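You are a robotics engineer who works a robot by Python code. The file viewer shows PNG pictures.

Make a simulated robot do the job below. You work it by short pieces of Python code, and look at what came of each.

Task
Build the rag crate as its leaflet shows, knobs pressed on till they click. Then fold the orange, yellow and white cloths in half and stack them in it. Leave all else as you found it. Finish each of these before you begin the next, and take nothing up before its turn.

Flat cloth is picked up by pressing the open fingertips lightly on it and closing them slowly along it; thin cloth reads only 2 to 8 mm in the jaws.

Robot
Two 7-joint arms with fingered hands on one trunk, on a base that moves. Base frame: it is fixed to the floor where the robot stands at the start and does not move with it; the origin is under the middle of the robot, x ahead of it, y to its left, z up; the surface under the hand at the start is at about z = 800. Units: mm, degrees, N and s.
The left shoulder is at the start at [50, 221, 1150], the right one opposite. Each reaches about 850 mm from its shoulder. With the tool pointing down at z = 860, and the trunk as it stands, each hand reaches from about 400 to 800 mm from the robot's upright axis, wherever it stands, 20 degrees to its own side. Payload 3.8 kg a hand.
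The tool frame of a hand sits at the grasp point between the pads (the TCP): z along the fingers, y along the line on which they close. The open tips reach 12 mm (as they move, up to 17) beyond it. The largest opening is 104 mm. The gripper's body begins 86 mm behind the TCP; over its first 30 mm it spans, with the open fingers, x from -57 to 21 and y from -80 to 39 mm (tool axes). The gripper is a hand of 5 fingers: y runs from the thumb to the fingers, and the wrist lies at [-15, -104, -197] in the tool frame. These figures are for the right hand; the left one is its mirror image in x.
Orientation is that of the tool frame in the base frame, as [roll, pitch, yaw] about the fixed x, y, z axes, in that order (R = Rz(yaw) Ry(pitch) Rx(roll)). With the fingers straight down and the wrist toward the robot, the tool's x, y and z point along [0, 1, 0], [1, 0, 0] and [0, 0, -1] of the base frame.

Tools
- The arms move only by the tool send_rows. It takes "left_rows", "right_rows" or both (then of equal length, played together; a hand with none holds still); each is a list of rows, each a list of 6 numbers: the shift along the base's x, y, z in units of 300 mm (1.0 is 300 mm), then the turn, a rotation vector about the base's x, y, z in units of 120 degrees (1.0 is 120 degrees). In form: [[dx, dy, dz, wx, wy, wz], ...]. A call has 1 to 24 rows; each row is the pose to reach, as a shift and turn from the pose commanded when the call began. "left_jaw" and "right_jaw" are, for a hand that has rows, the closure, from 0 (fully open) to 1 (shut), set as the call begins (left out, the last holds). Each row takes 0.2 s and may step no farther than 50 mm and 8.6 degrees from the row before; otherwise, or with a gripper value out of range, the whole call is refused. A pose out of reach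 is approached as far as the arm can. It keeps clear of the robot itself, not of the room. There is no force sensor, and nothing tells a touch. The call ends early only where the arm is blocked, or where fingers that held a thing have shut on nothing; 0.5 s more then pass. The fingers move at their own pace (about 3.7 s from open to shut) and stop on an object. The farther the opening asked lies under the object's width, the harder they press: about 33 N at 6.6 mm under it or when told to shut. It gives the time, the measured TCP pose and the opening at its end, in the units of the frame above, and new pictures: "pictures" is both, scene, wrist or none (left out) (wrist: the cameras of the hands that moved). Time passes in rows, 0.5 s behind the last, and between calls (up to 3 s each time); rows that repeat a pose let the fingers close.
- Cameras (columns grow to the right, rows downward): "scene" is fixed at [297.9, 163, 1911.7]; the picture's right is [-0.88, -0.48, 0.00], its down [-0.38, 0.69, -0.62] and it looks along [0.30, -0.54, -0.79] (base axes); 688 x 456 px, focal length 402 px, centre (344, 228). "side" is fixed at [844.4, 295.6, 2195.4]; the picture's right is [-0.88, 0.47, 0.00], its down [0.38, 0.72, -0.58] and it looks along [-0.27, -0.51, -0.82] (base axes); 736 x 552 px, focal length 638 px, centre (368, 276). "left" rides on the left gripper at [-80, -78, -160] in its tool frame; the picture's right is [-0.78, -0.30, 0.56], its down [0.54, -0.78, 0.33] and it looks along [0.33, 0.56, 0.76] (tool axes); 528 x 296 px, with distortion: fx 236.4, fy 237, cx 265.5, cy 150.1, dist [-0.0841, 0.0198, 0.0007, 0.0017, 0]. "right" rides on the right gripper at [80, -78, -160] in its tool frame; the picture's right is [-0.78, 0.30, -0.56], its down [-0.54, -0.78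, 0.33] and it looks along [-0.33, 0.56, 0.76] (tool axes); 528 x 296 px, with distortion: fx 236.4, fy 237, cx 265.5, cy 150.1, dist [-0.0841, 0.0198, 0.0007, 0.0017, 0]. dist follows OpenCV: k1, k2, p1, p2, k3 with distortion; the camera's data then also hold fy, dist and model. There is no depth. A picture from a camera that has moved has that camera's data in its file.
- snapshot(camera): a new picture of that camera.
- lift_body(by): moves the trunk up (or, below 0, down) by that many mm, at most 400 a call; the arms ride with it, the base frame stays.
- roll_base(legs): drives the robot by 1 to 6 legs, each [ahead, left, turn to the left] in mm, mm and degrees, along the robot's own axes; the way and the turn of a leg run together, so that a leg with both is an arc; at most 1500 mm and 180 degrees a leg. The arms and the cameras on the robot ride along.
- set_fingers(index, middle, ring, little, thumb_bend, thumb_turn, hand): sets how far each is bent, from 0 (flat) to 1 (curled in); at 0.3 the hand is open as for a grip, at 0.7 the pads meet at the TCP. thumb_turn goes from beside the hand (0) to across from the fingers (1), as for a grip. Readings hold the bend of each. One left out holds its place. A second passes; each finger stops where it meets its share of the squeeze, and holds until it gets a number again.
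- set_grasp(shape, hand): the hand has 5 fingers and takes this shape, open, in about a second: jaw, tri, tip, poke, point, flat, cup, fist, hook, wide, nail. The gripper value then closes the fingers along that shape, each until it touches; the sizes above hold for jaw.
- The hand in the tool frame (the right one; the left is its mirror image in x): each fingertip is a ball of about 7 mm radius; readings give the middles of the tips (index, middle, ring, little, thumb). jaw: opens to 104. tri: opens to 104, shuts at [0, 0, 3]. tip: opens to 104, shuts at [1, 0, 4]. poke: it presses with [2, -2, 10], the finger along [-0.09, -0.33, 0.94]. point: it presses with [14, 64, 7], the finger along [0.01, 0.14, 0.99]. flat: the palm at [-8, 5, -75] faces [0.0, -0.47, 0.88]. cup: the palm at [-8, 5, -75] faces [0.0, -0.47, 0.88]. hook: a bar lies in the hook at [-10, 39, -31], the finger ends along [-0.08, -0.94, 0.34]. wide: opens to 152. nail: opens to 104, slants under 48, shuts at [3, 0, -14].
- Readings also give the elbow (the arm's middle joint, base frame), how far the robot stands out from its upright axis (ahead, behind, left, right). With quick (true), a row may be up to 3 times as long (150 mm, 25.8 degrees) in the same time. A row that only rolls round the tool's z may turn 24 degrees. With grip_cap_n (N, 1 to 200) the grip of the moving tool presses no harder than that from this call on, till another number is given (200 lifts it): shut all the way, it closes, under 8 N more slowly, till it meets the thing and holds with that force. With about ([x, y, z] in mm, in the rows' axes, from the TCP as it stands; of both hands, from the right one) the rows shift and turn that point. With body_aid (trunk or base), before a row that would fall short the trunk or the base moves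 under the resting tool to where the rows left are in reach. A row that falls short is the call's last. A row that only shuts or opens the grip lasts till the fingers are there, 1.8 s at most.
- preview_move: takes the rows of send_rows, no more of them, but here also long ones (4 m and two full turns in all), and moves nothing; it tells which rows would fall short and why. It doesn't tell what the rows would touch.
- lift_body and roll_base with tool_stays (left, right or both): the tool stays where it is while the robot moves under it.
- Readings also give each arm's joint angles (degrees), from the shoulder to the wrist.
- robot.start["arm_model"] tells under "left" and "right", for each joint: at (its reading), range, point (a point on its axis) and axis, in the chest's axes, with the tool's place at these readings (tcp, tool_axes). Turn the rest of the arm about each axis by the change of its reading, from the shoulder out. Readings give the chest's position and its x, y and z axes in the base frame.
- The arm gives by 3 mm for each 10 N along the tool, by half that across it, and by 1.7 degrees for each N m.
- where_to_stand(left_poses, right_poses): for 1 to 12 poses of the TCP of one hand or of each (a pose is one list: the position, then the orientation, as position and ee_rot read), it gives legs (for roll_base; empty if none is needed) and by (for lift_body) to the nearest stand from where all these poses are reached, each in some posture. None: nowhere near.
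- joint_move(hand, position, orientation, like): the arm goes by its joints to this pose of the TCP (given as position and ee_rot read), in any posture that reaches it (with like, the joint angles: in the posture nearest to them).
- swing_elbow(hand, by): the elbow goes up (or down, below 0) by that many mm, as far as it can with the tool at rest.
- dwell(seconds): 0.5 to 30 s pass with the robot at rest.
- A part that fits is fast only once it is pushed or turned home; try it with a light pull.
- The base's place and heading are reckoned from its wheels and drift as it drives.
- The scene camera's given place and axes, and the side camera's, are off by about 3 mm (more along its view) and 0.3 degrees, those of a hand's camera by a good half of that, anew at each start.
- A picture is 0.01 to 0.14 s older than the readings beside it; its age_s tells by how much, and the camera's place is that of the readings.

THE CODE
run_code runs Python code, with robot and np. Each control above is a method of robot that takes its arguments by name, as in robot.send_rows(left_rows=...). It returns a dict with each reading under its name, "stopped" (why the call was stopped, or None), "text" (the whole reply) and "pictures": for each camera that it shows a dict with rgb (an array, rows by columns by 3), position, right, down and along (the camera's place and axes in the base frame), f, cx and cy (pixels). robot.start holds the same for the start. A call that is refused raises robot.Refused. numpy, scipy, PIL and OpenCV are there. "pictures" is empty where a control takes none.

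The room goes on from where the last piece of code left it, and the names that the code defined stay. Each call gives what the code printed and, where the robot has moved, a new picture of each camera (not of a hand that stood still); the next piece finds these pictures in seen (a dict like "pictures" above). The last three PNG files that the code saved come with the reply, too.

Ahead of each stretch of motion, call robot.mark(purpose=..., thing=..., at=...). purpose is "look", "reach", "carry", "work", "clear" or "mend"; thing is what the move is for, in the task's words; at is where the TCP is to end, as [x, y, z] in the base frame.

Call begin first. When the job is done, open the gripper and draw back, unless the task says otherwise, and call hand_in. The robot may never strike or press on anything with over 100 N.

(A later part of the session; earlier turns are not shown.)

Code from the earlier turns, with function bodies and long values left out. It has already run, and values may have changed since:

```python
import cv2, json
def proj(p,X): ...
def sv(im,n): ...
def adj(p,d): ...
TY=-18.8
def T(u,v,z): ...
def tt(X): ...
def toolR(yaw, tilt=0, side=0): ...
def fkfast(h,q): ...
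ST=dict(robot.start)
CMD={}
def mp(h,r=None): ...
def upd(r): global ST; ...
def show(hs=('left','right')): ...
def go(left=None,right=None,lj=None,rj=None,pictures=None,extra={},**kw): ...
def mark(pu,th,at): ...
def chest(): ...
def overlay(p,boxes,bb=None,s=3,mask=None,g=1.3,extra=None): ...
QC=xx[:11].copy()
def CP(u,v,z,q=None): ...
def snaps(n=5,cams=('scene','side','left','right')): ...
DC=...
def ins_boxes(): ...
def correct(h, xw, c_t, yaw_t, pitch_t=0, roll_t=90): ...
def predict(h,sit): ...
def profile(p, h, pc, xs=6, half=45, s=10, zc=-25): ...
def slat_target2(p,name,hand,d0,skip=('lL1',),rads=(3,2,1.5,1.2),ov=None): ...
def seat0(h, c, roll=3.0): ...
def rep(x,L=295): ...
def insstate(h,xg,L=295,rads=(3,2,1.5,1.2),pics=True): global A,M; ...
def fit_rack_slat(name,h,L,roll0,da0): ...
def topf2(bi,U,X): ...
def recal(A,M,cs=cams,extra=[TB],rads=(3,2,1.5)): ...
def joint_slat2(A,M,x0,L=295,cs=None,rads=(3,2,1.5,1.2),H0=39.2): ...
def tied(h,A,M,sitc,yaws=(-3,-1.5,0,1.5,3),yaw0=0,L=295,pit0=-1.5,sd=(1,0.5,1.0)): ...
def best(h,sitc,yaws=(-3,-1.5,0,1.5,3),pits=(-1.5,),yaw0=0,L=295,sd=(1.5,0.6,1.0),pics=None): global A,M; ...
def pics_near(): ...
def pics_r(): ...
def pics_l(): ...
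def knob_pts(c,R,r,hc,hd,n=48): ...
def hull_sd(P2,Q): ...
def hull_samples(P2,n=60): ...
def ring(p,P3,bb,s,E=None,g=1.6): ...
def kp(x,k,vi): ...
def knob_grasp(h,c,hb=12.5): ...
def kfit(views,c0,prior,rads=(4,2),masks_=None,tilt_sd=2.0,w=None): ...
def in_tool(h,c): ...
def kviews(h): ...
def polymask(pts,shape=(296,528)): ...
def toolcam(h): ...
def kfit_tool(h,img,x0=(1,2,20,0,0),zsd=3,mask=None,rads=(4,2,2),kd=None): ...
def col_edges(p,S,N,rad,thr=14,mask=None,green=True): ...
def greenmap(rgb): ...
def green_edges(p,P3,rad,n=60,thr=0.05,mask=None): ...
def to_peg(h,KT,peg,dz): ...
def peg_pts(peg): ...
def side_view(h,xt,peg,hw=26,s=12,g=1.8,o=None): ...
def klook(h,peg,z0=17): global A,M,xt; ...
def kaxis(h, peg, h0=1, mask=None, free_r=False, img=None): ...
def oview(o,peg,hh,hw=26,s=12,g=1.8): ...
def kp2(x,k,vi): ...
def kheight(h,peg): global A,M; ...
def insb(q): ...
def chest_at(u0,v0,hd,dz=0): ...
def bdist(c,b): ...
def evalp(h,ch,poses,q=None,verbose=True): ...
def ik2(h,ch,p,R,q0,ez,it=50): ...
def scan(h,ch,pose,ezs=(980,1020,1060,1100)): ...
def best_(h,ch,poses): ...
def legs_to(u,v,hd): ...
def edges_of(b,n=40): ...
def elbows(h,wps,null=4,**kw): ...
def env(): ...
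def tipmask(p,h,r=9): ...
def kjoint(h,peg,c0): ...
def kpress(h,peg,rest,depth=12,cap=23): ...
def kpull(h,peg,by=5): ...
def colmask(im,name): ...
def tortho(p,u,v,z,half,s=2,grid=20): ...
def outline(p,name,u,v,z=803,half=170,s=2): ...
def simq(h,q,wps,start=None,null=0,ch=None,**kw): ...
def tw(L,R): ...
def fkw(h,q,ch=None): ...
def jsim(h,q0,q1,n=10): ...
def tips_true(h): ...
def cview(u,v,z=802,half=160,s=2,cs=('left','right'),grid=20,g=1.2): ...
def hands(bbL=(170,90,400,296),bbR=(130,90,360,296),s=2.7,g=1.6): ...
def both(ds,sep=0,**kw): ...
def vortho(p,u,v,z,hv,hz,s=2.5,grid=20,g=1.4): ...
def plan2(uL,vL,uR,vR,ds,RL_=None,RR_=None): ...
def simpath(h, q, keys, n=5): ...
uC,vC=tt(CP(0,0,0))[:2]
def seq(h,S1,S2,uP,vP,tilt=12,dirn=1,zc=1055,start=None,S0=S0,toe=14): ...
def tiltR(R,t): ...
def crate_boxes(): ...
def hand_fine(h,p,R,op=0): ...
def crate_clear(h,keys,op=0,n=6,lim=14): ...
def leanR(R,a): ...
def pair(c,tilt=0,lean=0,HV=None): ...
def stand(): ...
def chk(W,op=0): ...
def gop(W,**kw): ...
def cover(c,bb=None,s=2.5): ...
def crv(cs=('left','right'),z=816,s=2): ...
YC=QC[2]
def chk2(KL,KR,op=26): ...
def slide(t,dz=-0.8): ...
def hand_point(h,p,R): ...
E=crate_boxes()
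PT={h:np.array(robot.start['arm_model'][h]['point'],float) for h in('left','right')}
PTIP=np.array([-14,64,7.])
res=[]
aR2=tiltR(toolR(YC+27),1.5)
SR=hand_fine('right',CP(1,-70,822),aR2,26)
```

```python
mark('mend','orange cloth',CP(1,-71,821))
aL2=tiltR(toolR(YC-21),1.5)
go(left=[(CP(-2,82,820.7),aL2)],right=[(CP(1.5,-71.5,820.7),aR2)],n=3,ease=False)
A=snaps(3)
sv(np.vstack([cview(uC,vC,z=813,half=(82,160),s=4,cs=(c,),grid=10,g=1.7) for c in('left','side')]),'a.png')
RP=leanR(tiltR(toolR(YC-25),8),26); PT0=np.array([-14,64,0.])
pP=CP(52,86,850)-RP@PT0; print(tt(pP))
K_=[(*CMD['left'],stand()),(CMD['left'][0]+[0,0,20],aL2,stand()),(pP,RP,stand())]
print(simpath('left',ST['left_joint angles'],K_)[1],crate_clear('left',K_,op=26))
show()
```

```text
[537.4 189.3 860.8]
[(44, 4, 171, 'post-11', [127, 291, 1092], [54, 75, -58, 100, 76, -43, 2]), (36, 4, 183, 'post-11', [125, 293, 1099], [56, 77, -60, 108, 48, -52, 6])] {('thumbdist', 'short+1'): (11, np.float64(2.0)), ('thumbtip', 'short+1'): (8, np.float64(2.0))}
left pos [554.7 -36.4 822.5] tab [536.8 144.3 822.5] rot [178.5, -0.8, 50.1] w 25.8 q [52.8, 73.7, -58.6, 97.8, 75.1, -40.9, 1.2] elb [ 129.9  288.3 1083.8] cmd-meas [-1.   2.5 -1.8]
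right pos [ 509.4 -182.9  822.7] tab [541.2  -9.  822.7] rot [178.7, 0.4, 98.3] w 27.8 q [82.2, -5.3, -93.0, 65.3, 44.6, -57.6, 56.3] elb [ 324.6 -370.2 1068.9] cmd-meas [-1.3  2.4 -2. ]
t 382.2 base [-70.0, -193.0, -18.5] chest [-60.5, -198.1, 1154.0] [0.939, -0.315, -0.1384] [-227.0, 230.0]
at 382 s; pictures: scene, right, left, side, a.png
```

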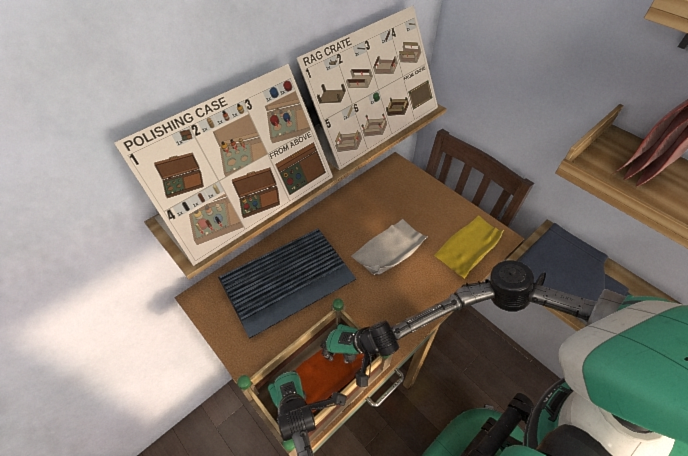

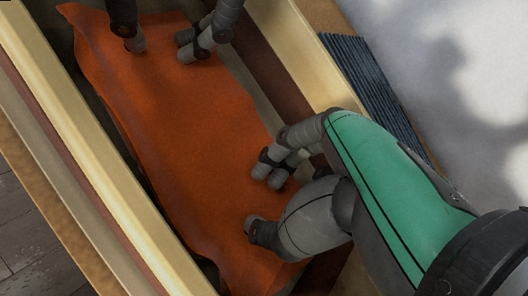

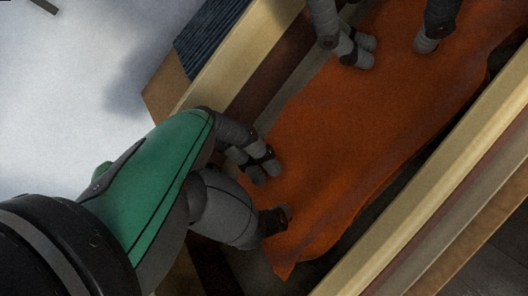

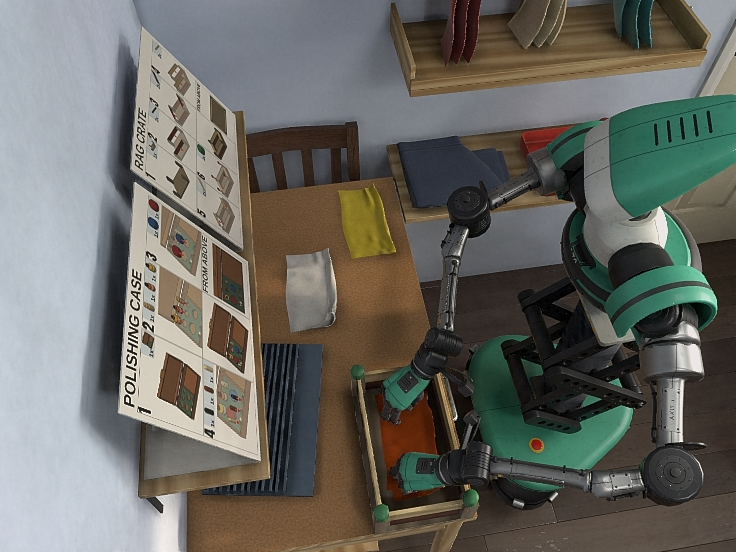

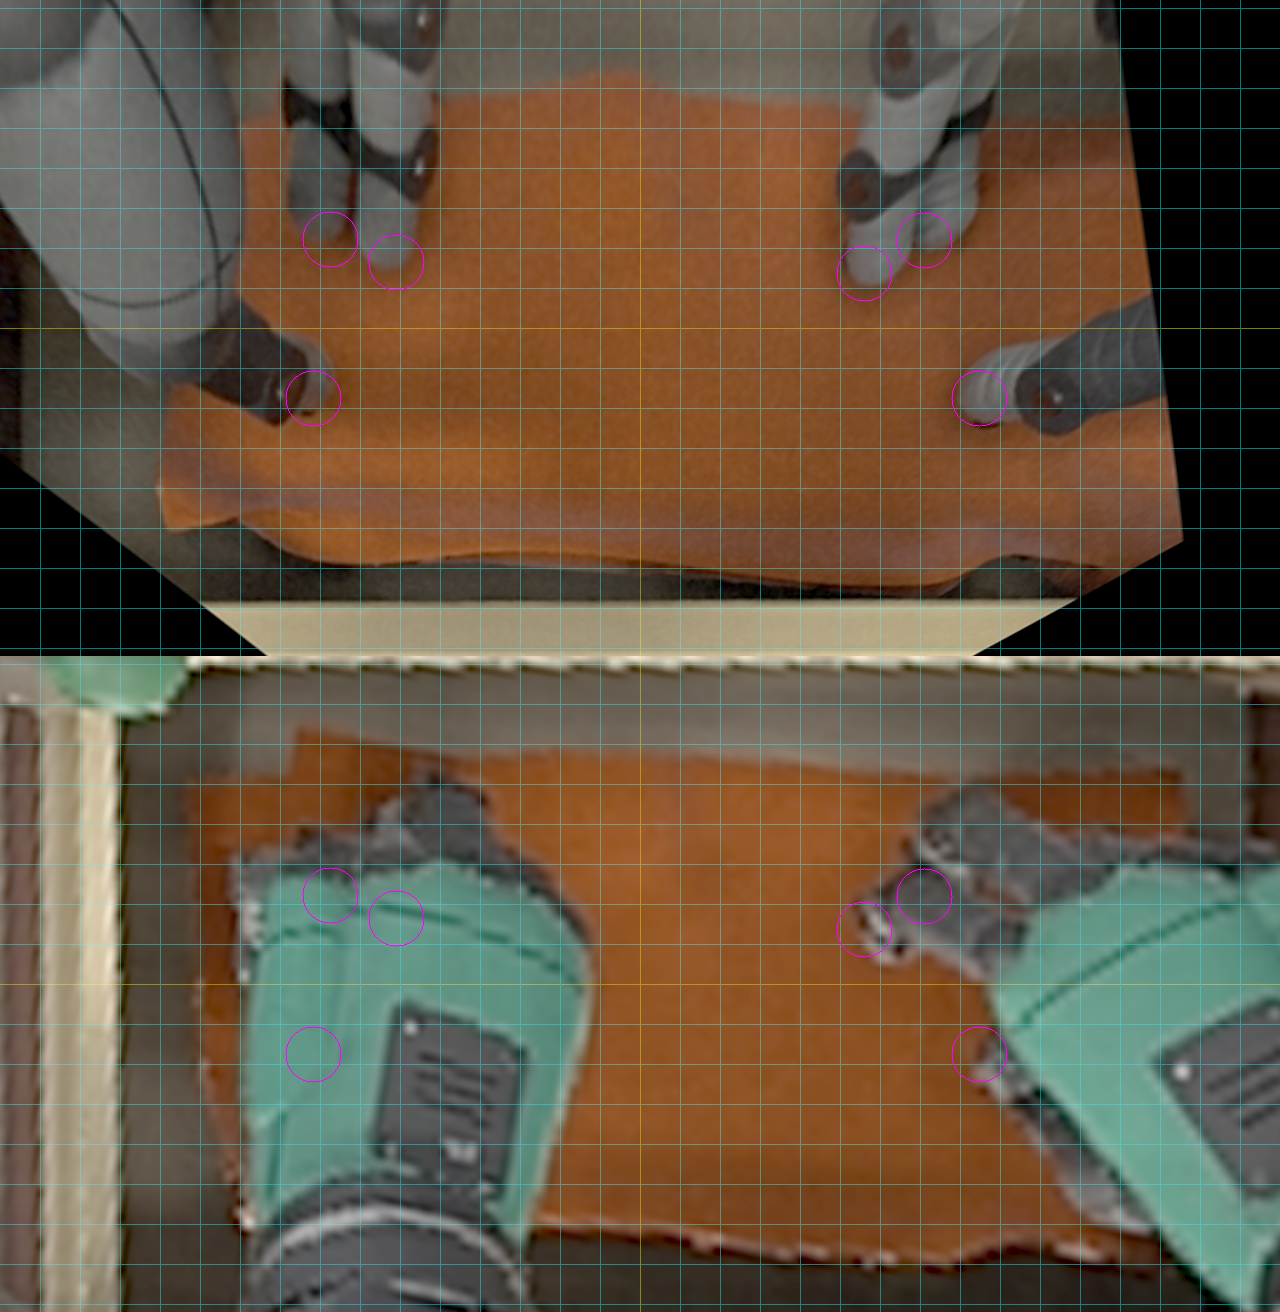

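```python
mark('mend','orange cloth',CP(56,84,821)-RP@PT0)
pP=CP(50,74,852)-RP@PT0
go(left=[(CMD['left'][0]+[0,0,18],aL2),(pP,RP)],n=5)
r=upd(robot.set_grasp(shape='point',hand='left')); print(r['stopped'],np.round(ST['left_fingertips'],1))
show(('left',))
A=snaps(4)
sv(np.vstack([cview(uC,vC,z=813,half=(82,160),s=4,cs=(c,),grid=10,g=1.7) for c in('left','right')]),'a.png')
sv(np.hstack([overlay(A['scene'],[],(215,270,415,456),3.4,g=1.4),overlay(A['side'],[],(300,340,500,526),3.4,g=1.4)]),'b.png')
```

```text
None [[-13.8  67.5  -1.9]
 [  8.6  -8.3 -51.5]
 [ 24.6 -10.9 -60.3]
 [ 37.8 -10.8 -62.8]
 [-19.4  33.1 -26.9]]
left pos [565.3  -5.9 862.9] tab [537.  176.6 862.9] rot [-175.5, -26.8, 43.8] w 0.0 q [56.0, 75.2, -58.9, 108.7, 46.6, -54.0, 7.4] elb [ 128.9  291.1 1094.1] cmd-meas [-1.3  1.2 -0.1]
t 386.1 base [-69.9, -193.0, -18.5] chest [-60.0, -197.8, 1154.0] [0.9389, -0.315, -0.1386] [-227.0, 230.0]
at 386 s; pictures: scene, left, side, a.png, b.png
```

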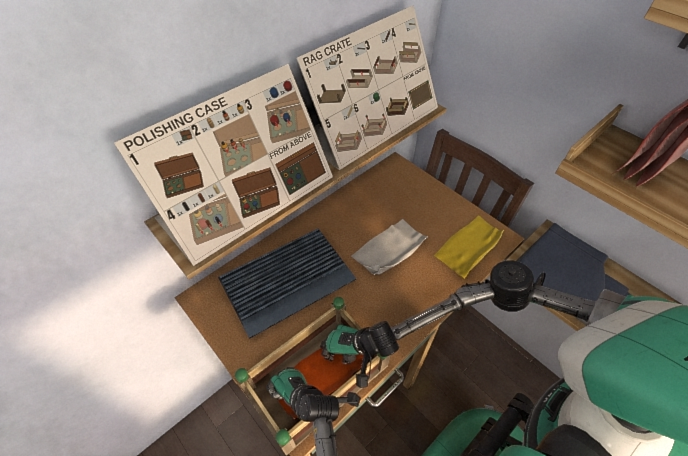

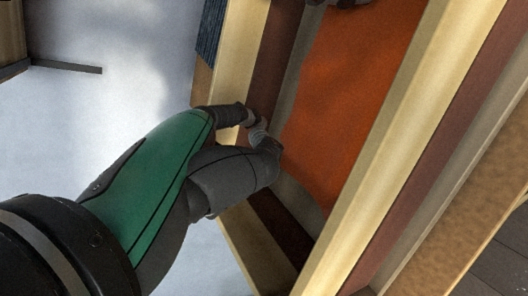

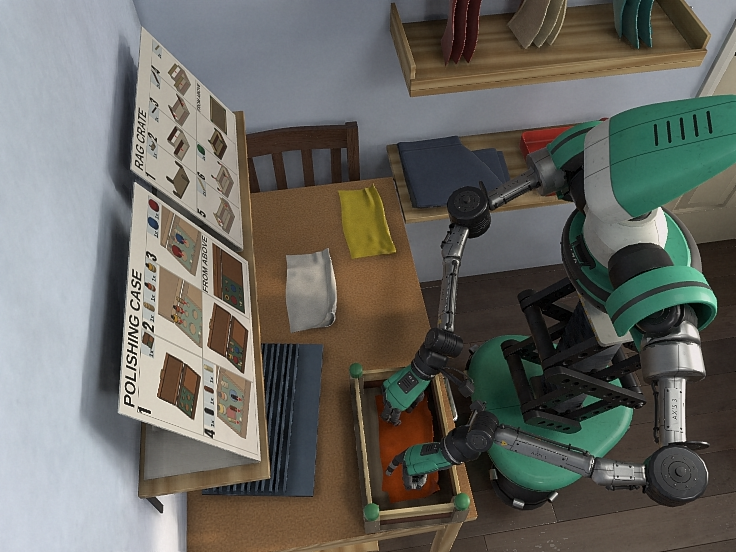

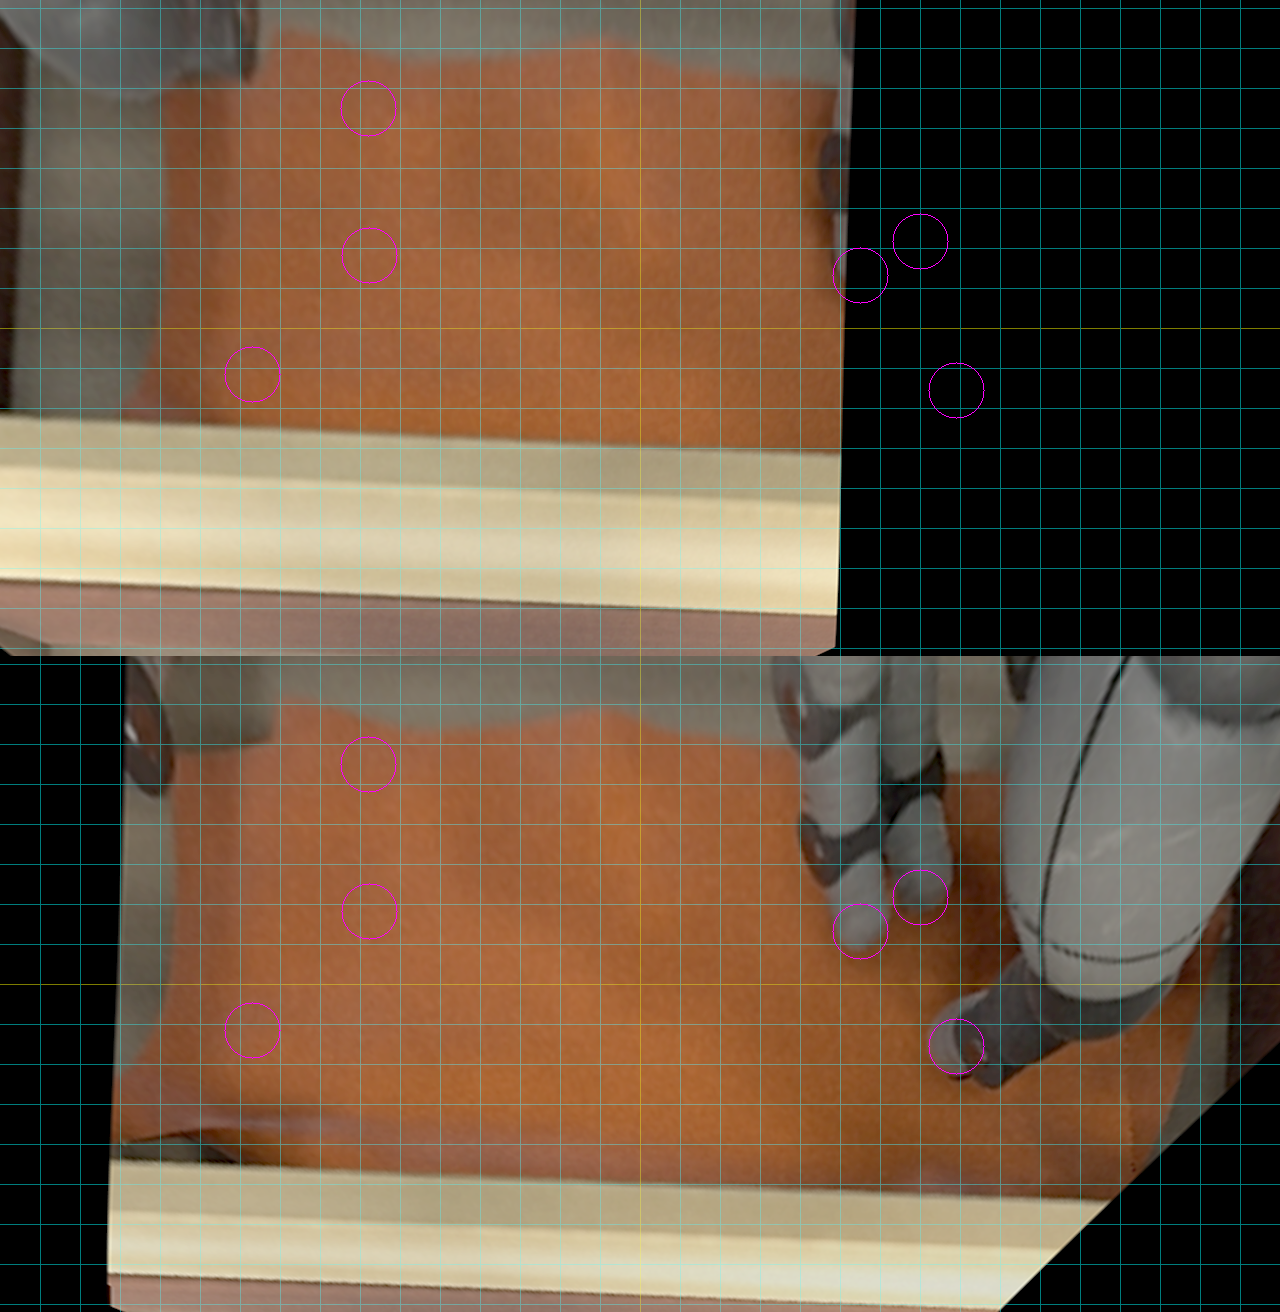

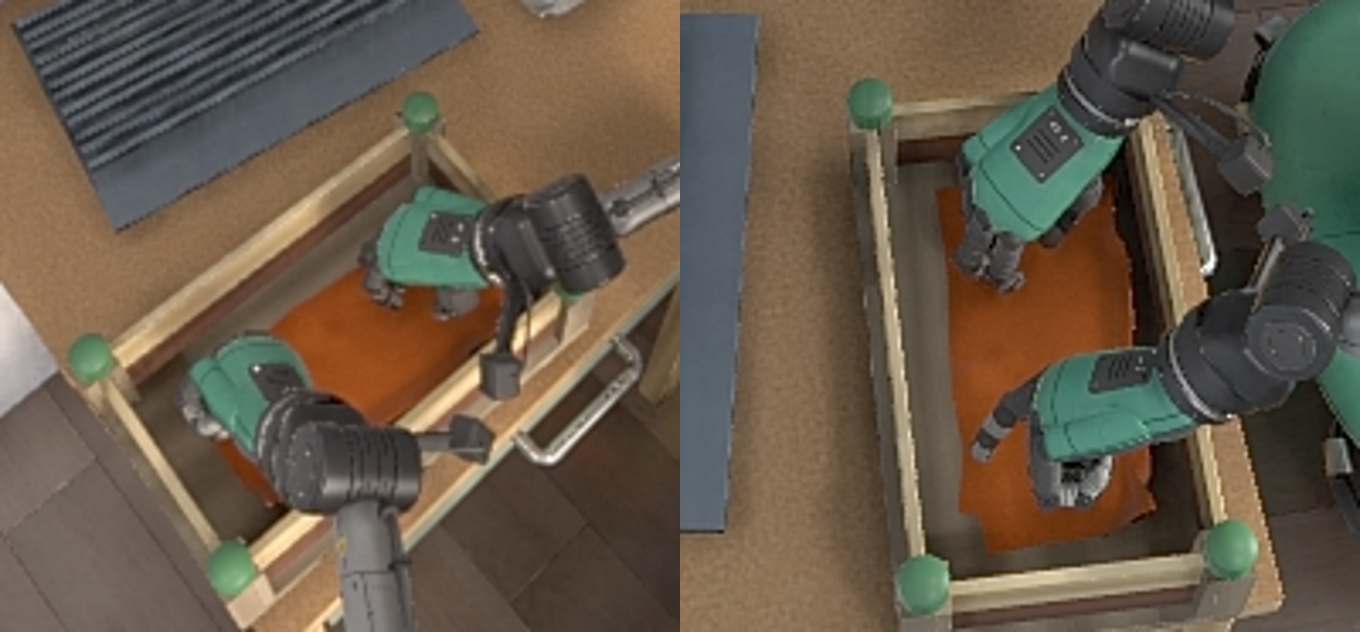

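```python
QC_old=QC.copy()
A=snaps(8)
sv(np.hstack([cview(uC,vC,z=905,half=(150,210),s=1.6,cs=(c,),grid=20,g=1.3) for c in('side','scene')]),'a.png')
sv(np.hstack([cview(uC,vC,z=800,half=(170,230),s=1.5,cs=(c,),grid=20,g=1.3) for c in('side','scene')]),'b.png')
```

```text
at 386 s; pictures: a.png, b.png
```

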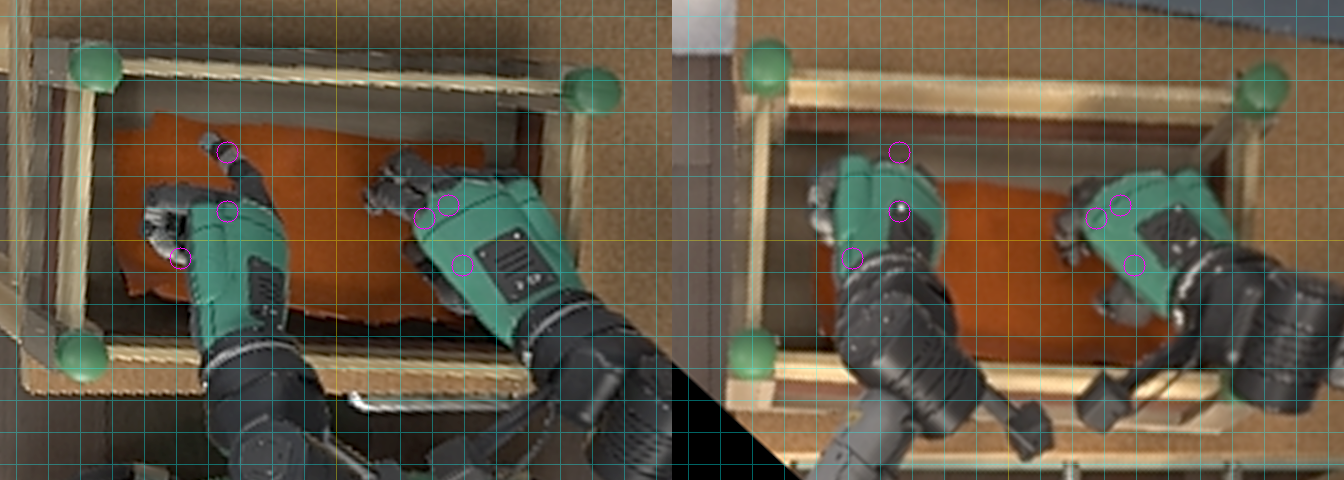

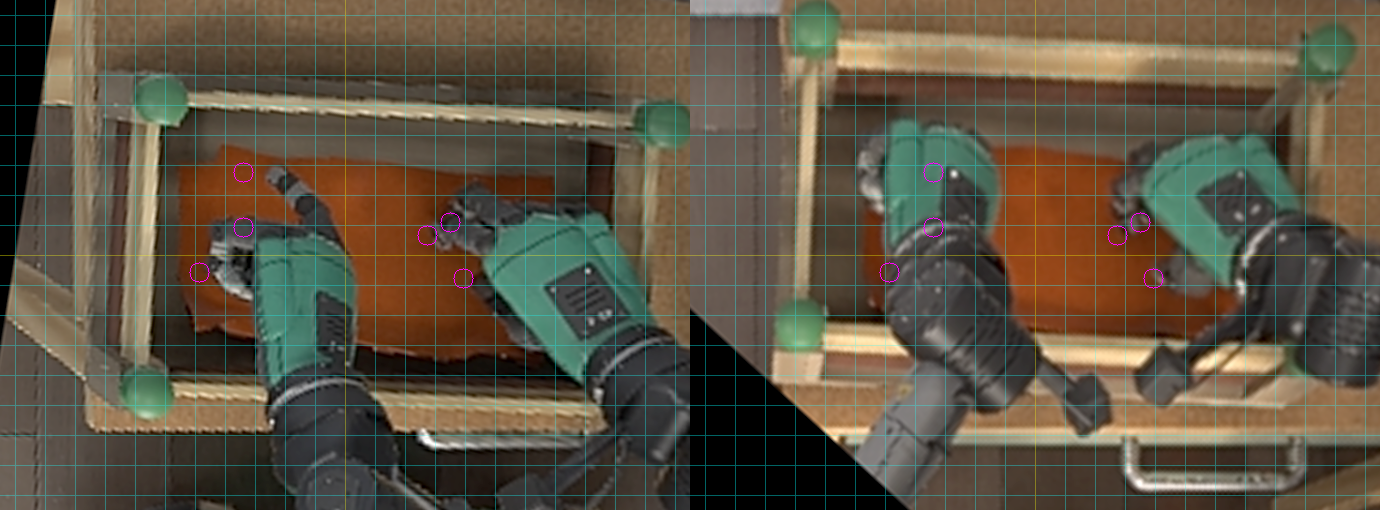

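```python
c_=T(549,64.4,0); QC=QC.copy(); QC[:3]=[c_[0],c_[1],TY-2.8]; uC,vC=tt(CP(0,0,0))[:2]; E=crate_boxes()
tips=tips_true('left'); print([np.round(tt(t),1) for t in tips])
def ball(c,bb,s,pts,r=7):
    p=adj(A[c],DC[c]); im=overlay(p,list(crate_boxes().values()),bb,s,g=1.6).copy()
    for X in pts:
        uv=(proj(p,np.array([X]))[0]-bb[:2])*s; rr=np.linalg.norm(proj(p,np.array([X+p['right']*r]))[0]-proj(p,np.array([X]))[0])*s
        cv2.circle(im,(int(uv[0]),int(uv[1])),int(rr),(0,255,255),1)
    return im
sv(np.hstack([ball('left',(190,60,350,220),4.2,tips),ball('side',(350,420,450,520),6.72,tips)]),'a.png')
pin=T(608,151,821); pP=CMD['left'][0]+pin-tips[0]; print(tt(pP))
S=hand_point('left',pP,RP); SR=hand_fine('right',*CMD['right'],26)
print({(n,k):round(bdist(c,E[k])-r) for n,c,r in S for k in E if bdist(c,E[k])-r<16},min((round(np.linalg.norm(c1-c2)-r1-r2),n1,n2) for n1,c1,r1 in S for n2,c2,r2 in SR))
```

```text
[array([592.4, 132.3, 857.5]), array([525.9, 161.2, 916.3]), array([555.4, 131.9, 879.3])]
[551.  195.9 826.3]
{('thumbbase', 'post-1+1'): 12, ('thumbbase', 'long-1'): 11, ('thumbmid', 'short+1'): 13, ('thumbdist', 'short+1'): 10, ('lit_p', 'short+1'): 7} (24, 'cam', 'cam')
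at 386 s; pictures: a.png
```

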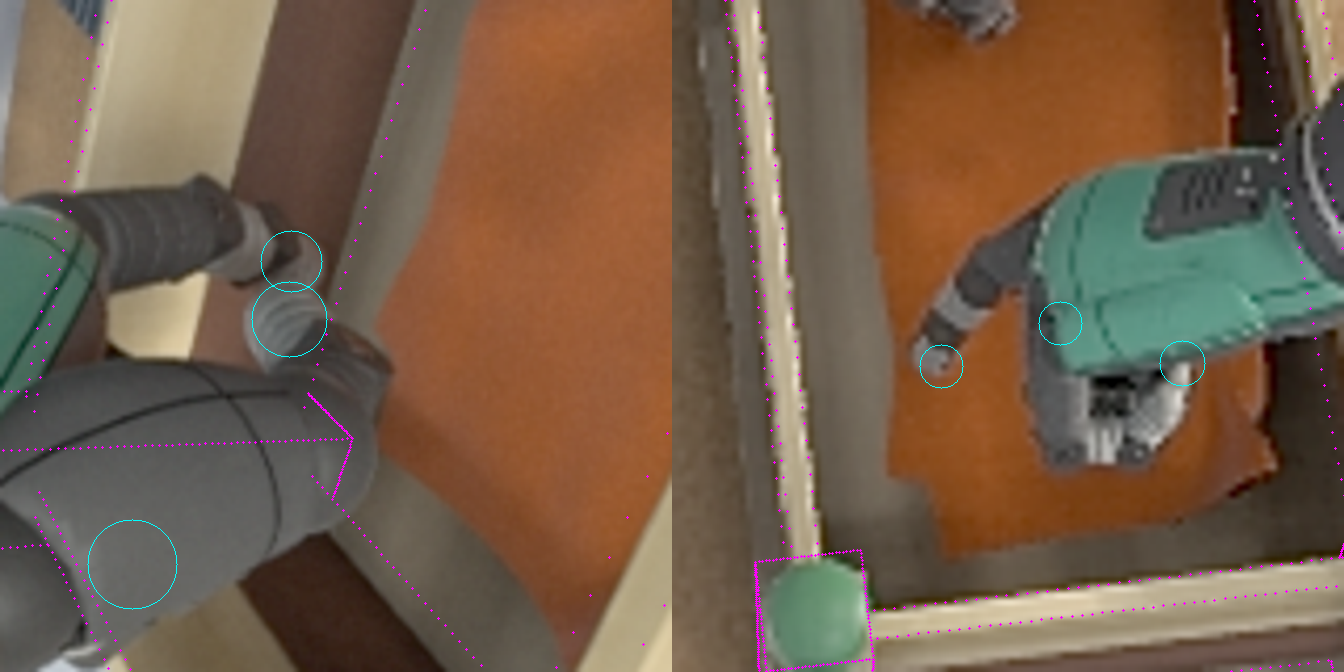

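```python
pP=CMD['left'][0]+T(608.3,150.5,819.5)-tips[0]
mark('mend','orange cloth',pP)
go(left=[(pP+[0,0,14],RP),(pP,RP)],n=4)
show()
A=snaps(5); tips=tips_true('left'); print(np.round(tt(tips[0]),1),np.round(ST['left_fingertips'][0],1))
sv(np.hstack([ball('left',(190,60,350,220),4.2,tips[:1]),ball('side',(350,420,450,520),6.72,tips[:1])]),'a.png')
sv(np.hstack([cview(590,150,z=814,half=(45,55),s=6,cs=(c,),grid=10,g=1.7) for c in('side','right')]),'b.png')
```

```text
left pos [586.3   6.2 825.7] tab [553.  194.8 825.7] rot [-175.9, -26.8, 43.7] w 96.0 q [53.7, 71.9, -60.0, 101.0, 45.1, -48.0, 5.0] elb [ 136.7  284.2 1079.1] cmd-meas [-1.4  1.1 -0.9]
right pos [ 508.6 -180.9  820.7] tab [539.8  -7.3 820.7] rot [178.5, 0.3, 98.4] w 21.4 q [82.0, -5.3, -93.1, 65.4, 44.2, -57.3, 56.7] elb [ 323.2 -369.7 1068.1] cmd-meas [-0.5  0.4  0. ]
t 387.4 base [-70.0, -192.9, -18.5] chest [-60.4, -197.8, 1154.0] [0.939, -0.3147, -0.1384] [-227.0, 230.0]
[604.7 153.8 818.9] [-13.2  62.9   0.7]
at 388 s; pictures: scene, right, left, side, a.png, b.png
```

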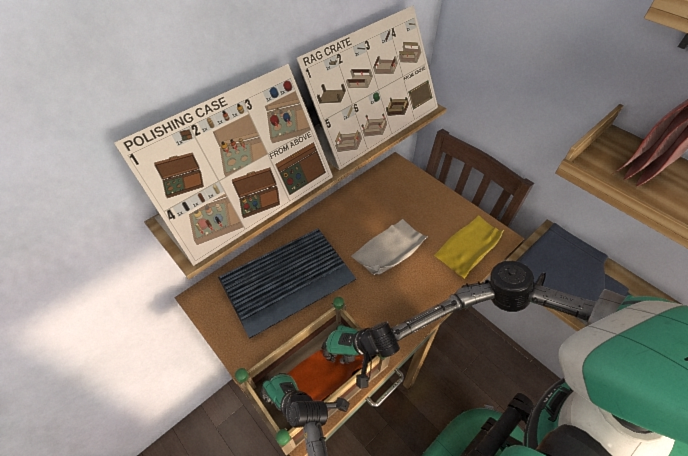

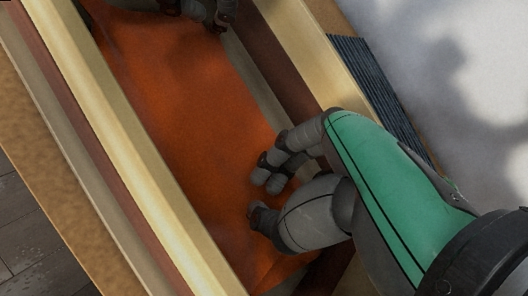

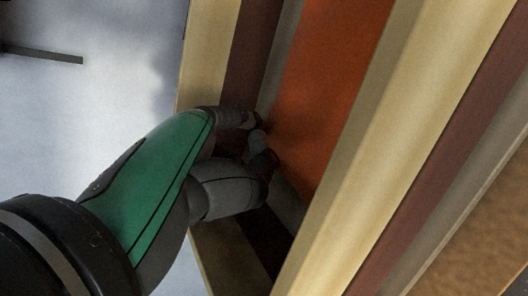

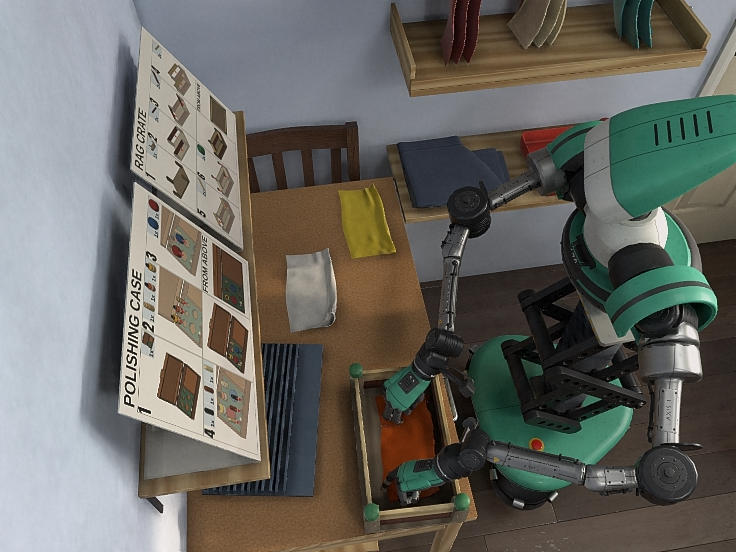

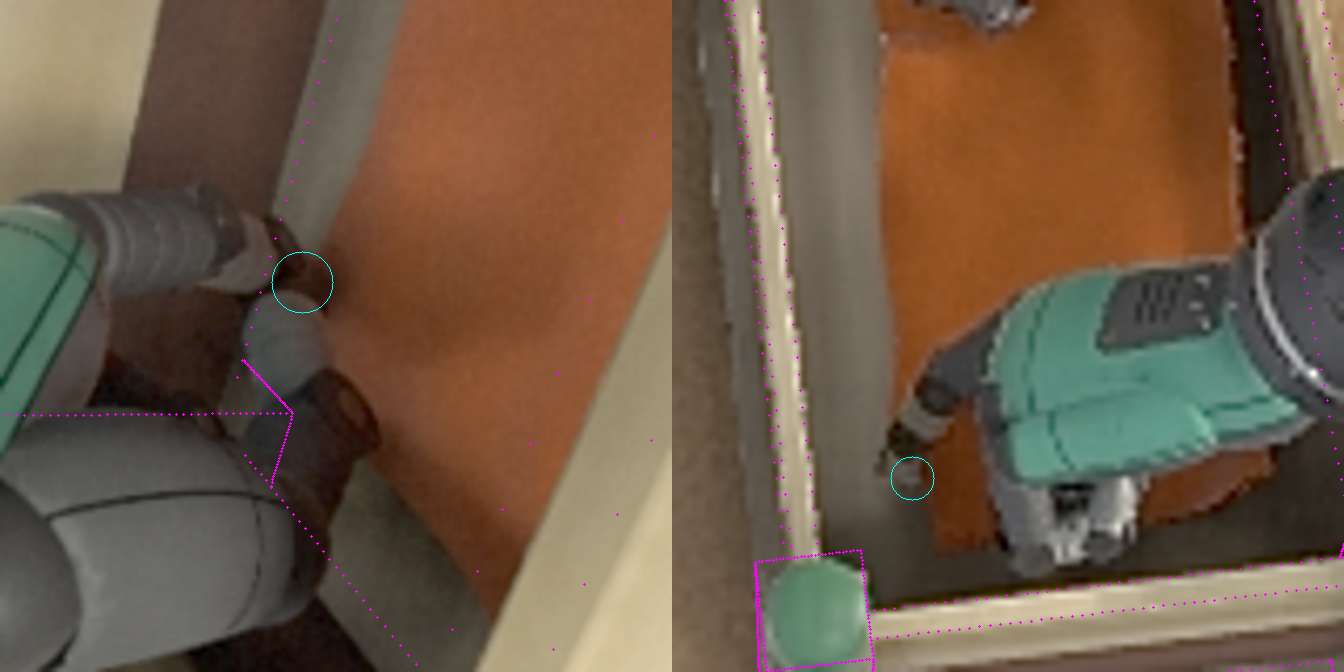

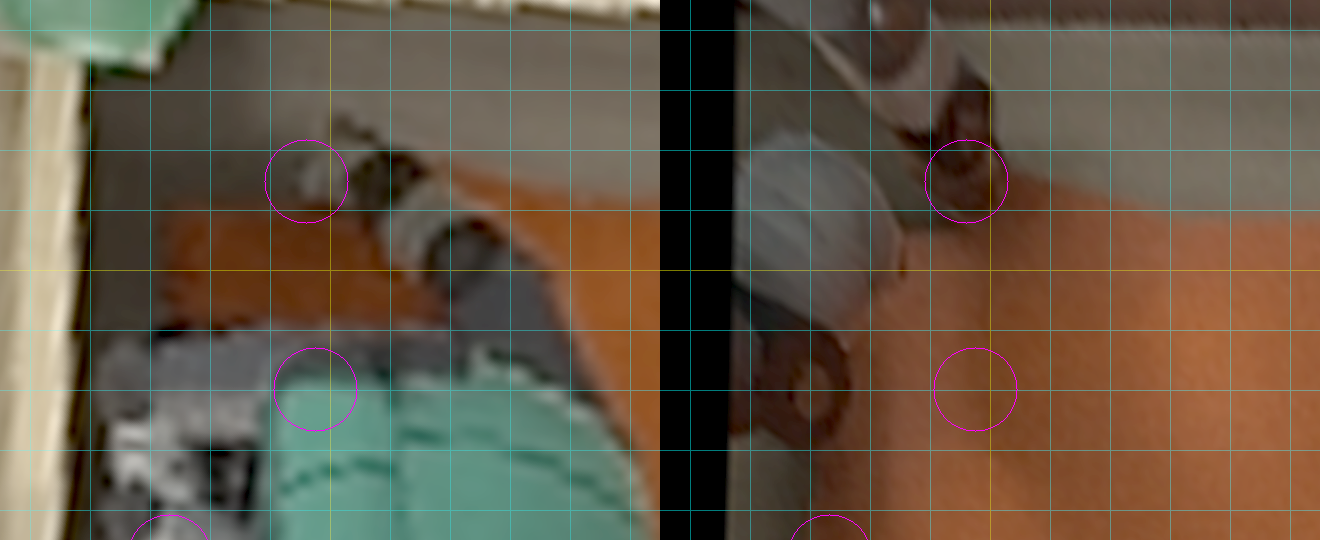

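```python
print(np.round(ST['right_fingertips'],1))
sv(np.vstack([cview(uC,vC,z=813,half=(90,160),s=4,cs=(c,),grid=10,g=1.8) for c in('side','right')]),'a.png')
sv(overlay(A['right'],[],(60,0,380,296),3.5,g=1.9),'b.png')
```

```text
[[  8.5  15.2   2.8]
 [ -9.8  14.5   2.2]
 [-25.4  -7.2 -60.3]
 [-36.7  -8.  -65.1]
 [  0.9  -7.6  -0.1]]
at 388 s; pictures: a.png, b.png
```

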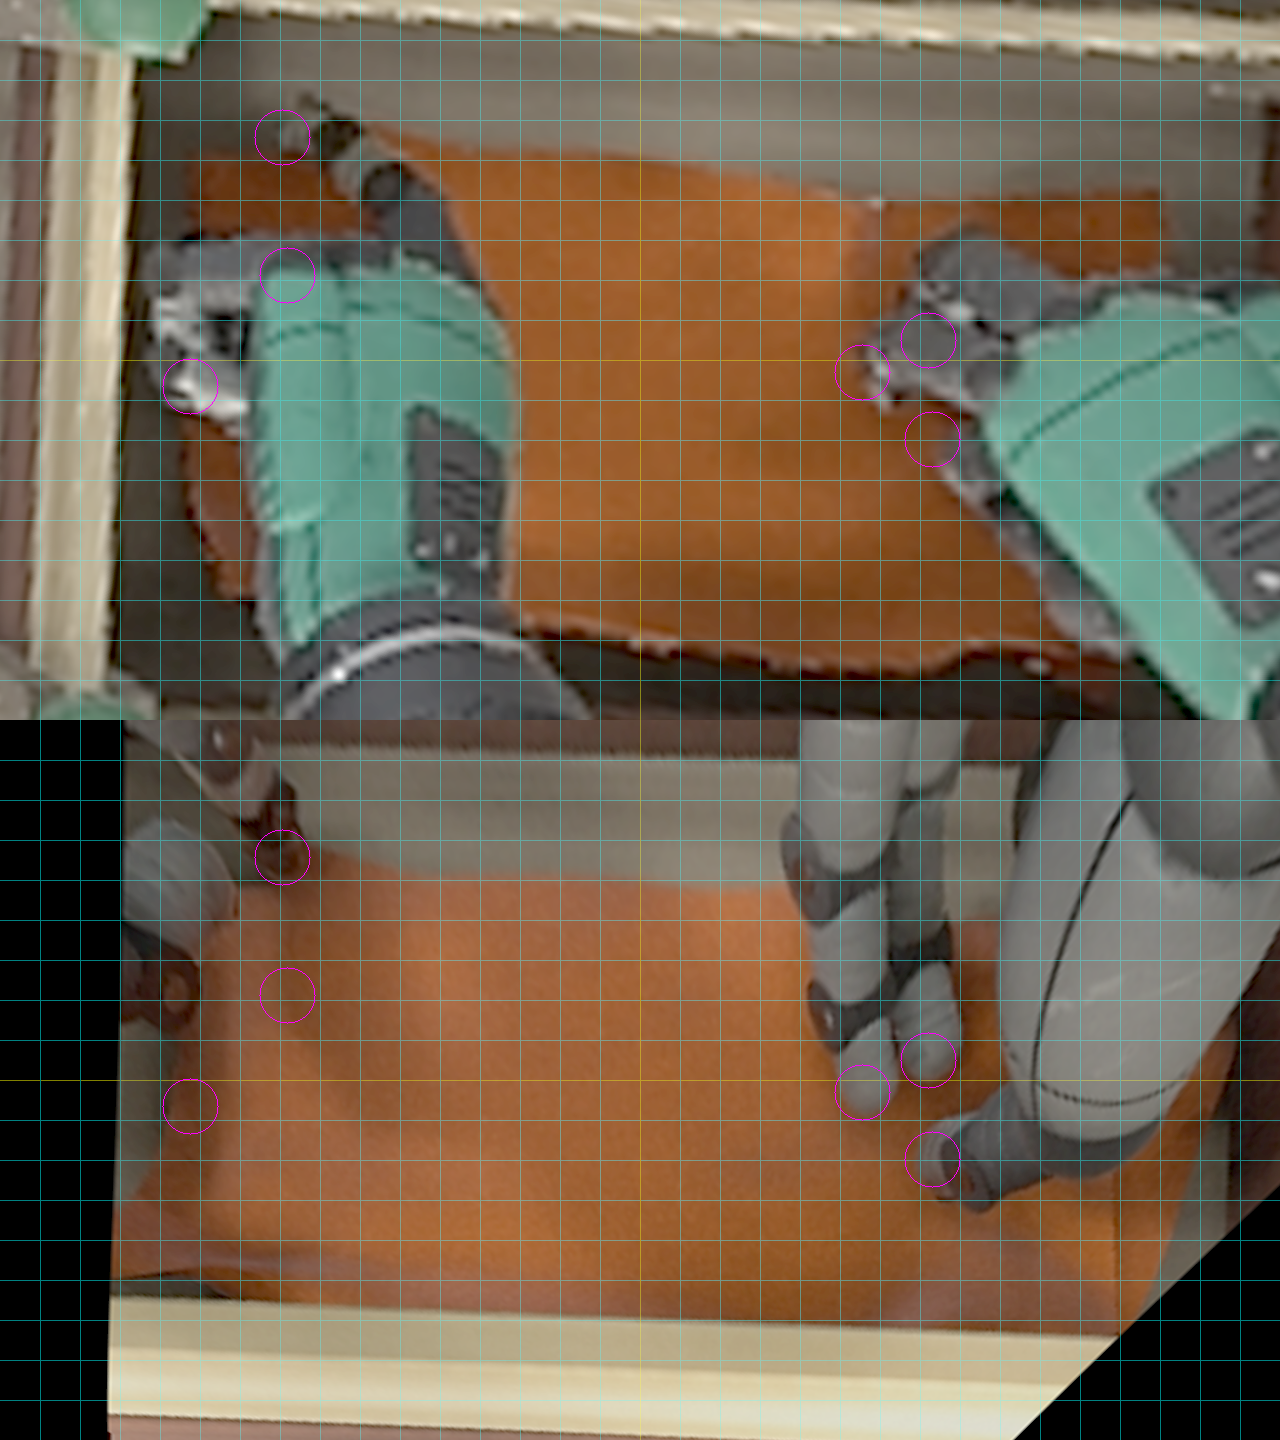

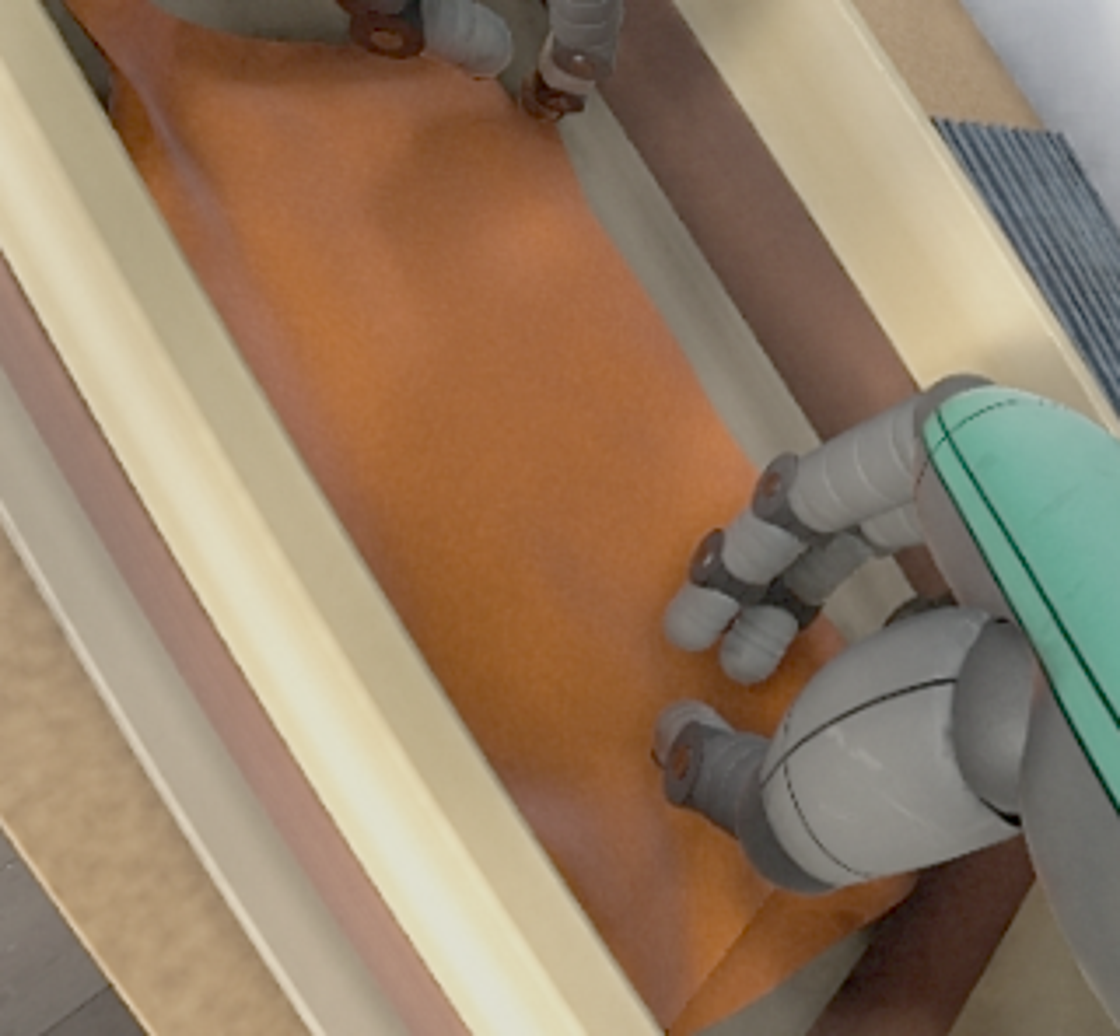

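```python
print({k:v for k,v in ST.items() if k.startswith('right') and 'joint' not in k and 'camera' not in k})
r=upd(robot.dwell(seconds=0.5)); print(r['text'][:2500])
```

```text
{'right_position': [508.6, -180.9, 820.7], 'right_ee_rot': [178.5, 0.3, 98.4], 'right_gripper_width': 21.4, 'right_shape': 'tri', 'right_bend': [0.65, 0.66, 0.98, 0.99, 0.64, 1.0], 'right_fingertips': [[8.5, 15.2, 2.8], [-9.8, 14.5, 2.2], [-25.4, -7.2, -60.3], [-36.7, -8.0, -65.1], [0.9, -7.6, -0.1]], 'right_elbow': [186.8, -454.1, 1068.1]}
time: 388.3
left_position: [586.3, 6.1, 825.8]
left_ee_rot: [-176.1, -26.9, 43.8]
left_gripper_width: 0.0
left_shape: point
left_bend: [0.28, 1.0, 1.0, 1.0, 0.99, 0.87]
left_fingertips: [[-13.2, 62.9, 0.7], [8.7, -6.6, -56.7], [24.9, -9.2, -61.9], [36.6, -10.2, -66.3], [-17.6, 31.1, -26.7]]
left_joint angles: [53.6, 72.0, -60.0, 101.1, 45.0, -47.8, 5.1]
left_elbow: [221.0, 226.1, 1079.0]
right_position: [508.5, -181.2, 821.8]
right_ee_rot: [178.4, 0.3, 98.4]
right_gripper_width: 16.0
right_shape: tri
right_bend: [0.65, 0.64, 0.98, 0.98, 0.65, 1.0]
right_fingertips: [[9.9, 13.6, 4.4], [-8.9, 14.5, 3.5], [-25.2, -7.2, -58.3], [-36.8, -8.0, -65.3], [-0.2, -11.5, 2.7]]
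right_joint angles: [82.1, -5.3, -93.1, 65.5, 44.2, -57.4, 56.7]
right_elbow: [188.0, -455.1, 1068.0]
trunk travel left (down, up): [-227.0, 230.0]
robot x, y, heading: [-70.0, -192.9, -18.5]
stands out: [620.0, 340.0, 560.0, 340.0]
chest position: [-60.5, -197.9, 1153.9]
chest axes: [[0.939, -0.3148, -0.1382], [0.3179, 0.9481, 0.0002], [0.1309, -0.0441, 0.9904]]
at 388 s; pictures: scene, left, side
```

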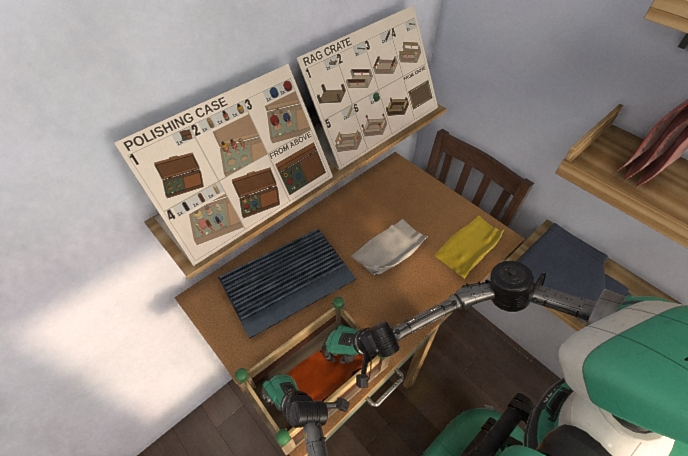

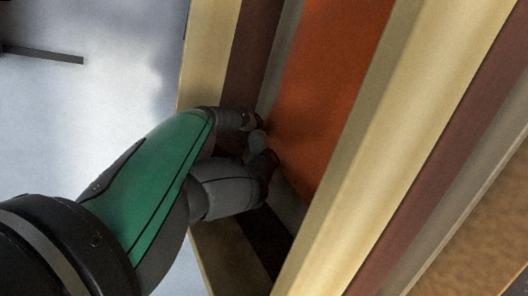

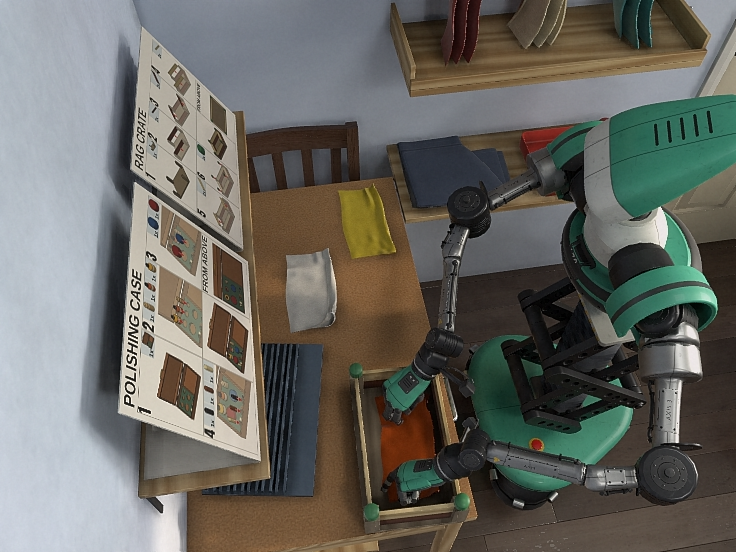

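```python
pl=CMD['left'][0].copy(); pr=CMD['right'][0].copy()
pP=pl+T(2.6,-6,-2.6); pr2=pr+T(3,3,0.3)
go(left=[(pl+[0,0,5],RP),(pP+[0,0,7.5],RP),(pP,RP)],right=[(pr+[0,0,6],aR2),(pr2+[0,0,7],aR2),(pr2,aR2)],n=6,ease=False,rj=1-30/104)
show(); print(np.round(ST['right_fingertips'],1)[[0,1,4]],np.round(ST['left_fingertips'][0],1))
A=snaps(5); tips=tips_true('left'); print(np.round(tt(tips[0]),1))
sv(np.vstack([cview(uC,vC,z=813,half=(90,160),s=4,cs=(c,),grid=10,g=1.8) for c in('side','right')]),'a.png')
sv(np.hstack([ball('left',(190,60,350,220),4.2,tips[:1]),overlay(A['right'],[],(160,0,280,120),5.6,g=2)]),'b.png')
```

```text
left pos [586.9  -0.8 825.2] tab [555.8 188.4 825.2] rot [-176.2, -26.9, 44.0] w 96.0 q [53.6, 70.9, -59.9, 100.8, 44.2, -48.5, 5.7] elb [ 140.3  282.5 1076.1] cmd-meas [-1.5  1.6 -3. ]
right pos [ 512.3 -179.6  822.5] tab [542.8  -4.9 822.5] rot [178.6, 0.3, 98.3] w 31.8 q [81.9, -6.2, -92.7, 63.7, 44.6, -57.2, 55.7] elb [ 323.  -365.4 1068. ] cmd-meas [-0.4  1.  -1.5]
t 390.0 base [-70.0, -192.9, -18.5] chest [-61.0, -197.9, 1154.0] [0.9391, -0.3147, -0.1376] [-227.0, 230.0]
[[  8.8  21.9   4. ]
 [ -9.3  21.4   3.8]
 [  0.1 -22.9   3. ]] [-13.2  62.9   0.7]
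[607.7 147.6 818.7]
at 390 s; pictures: scene, right, left, side, a.png, b.png
```

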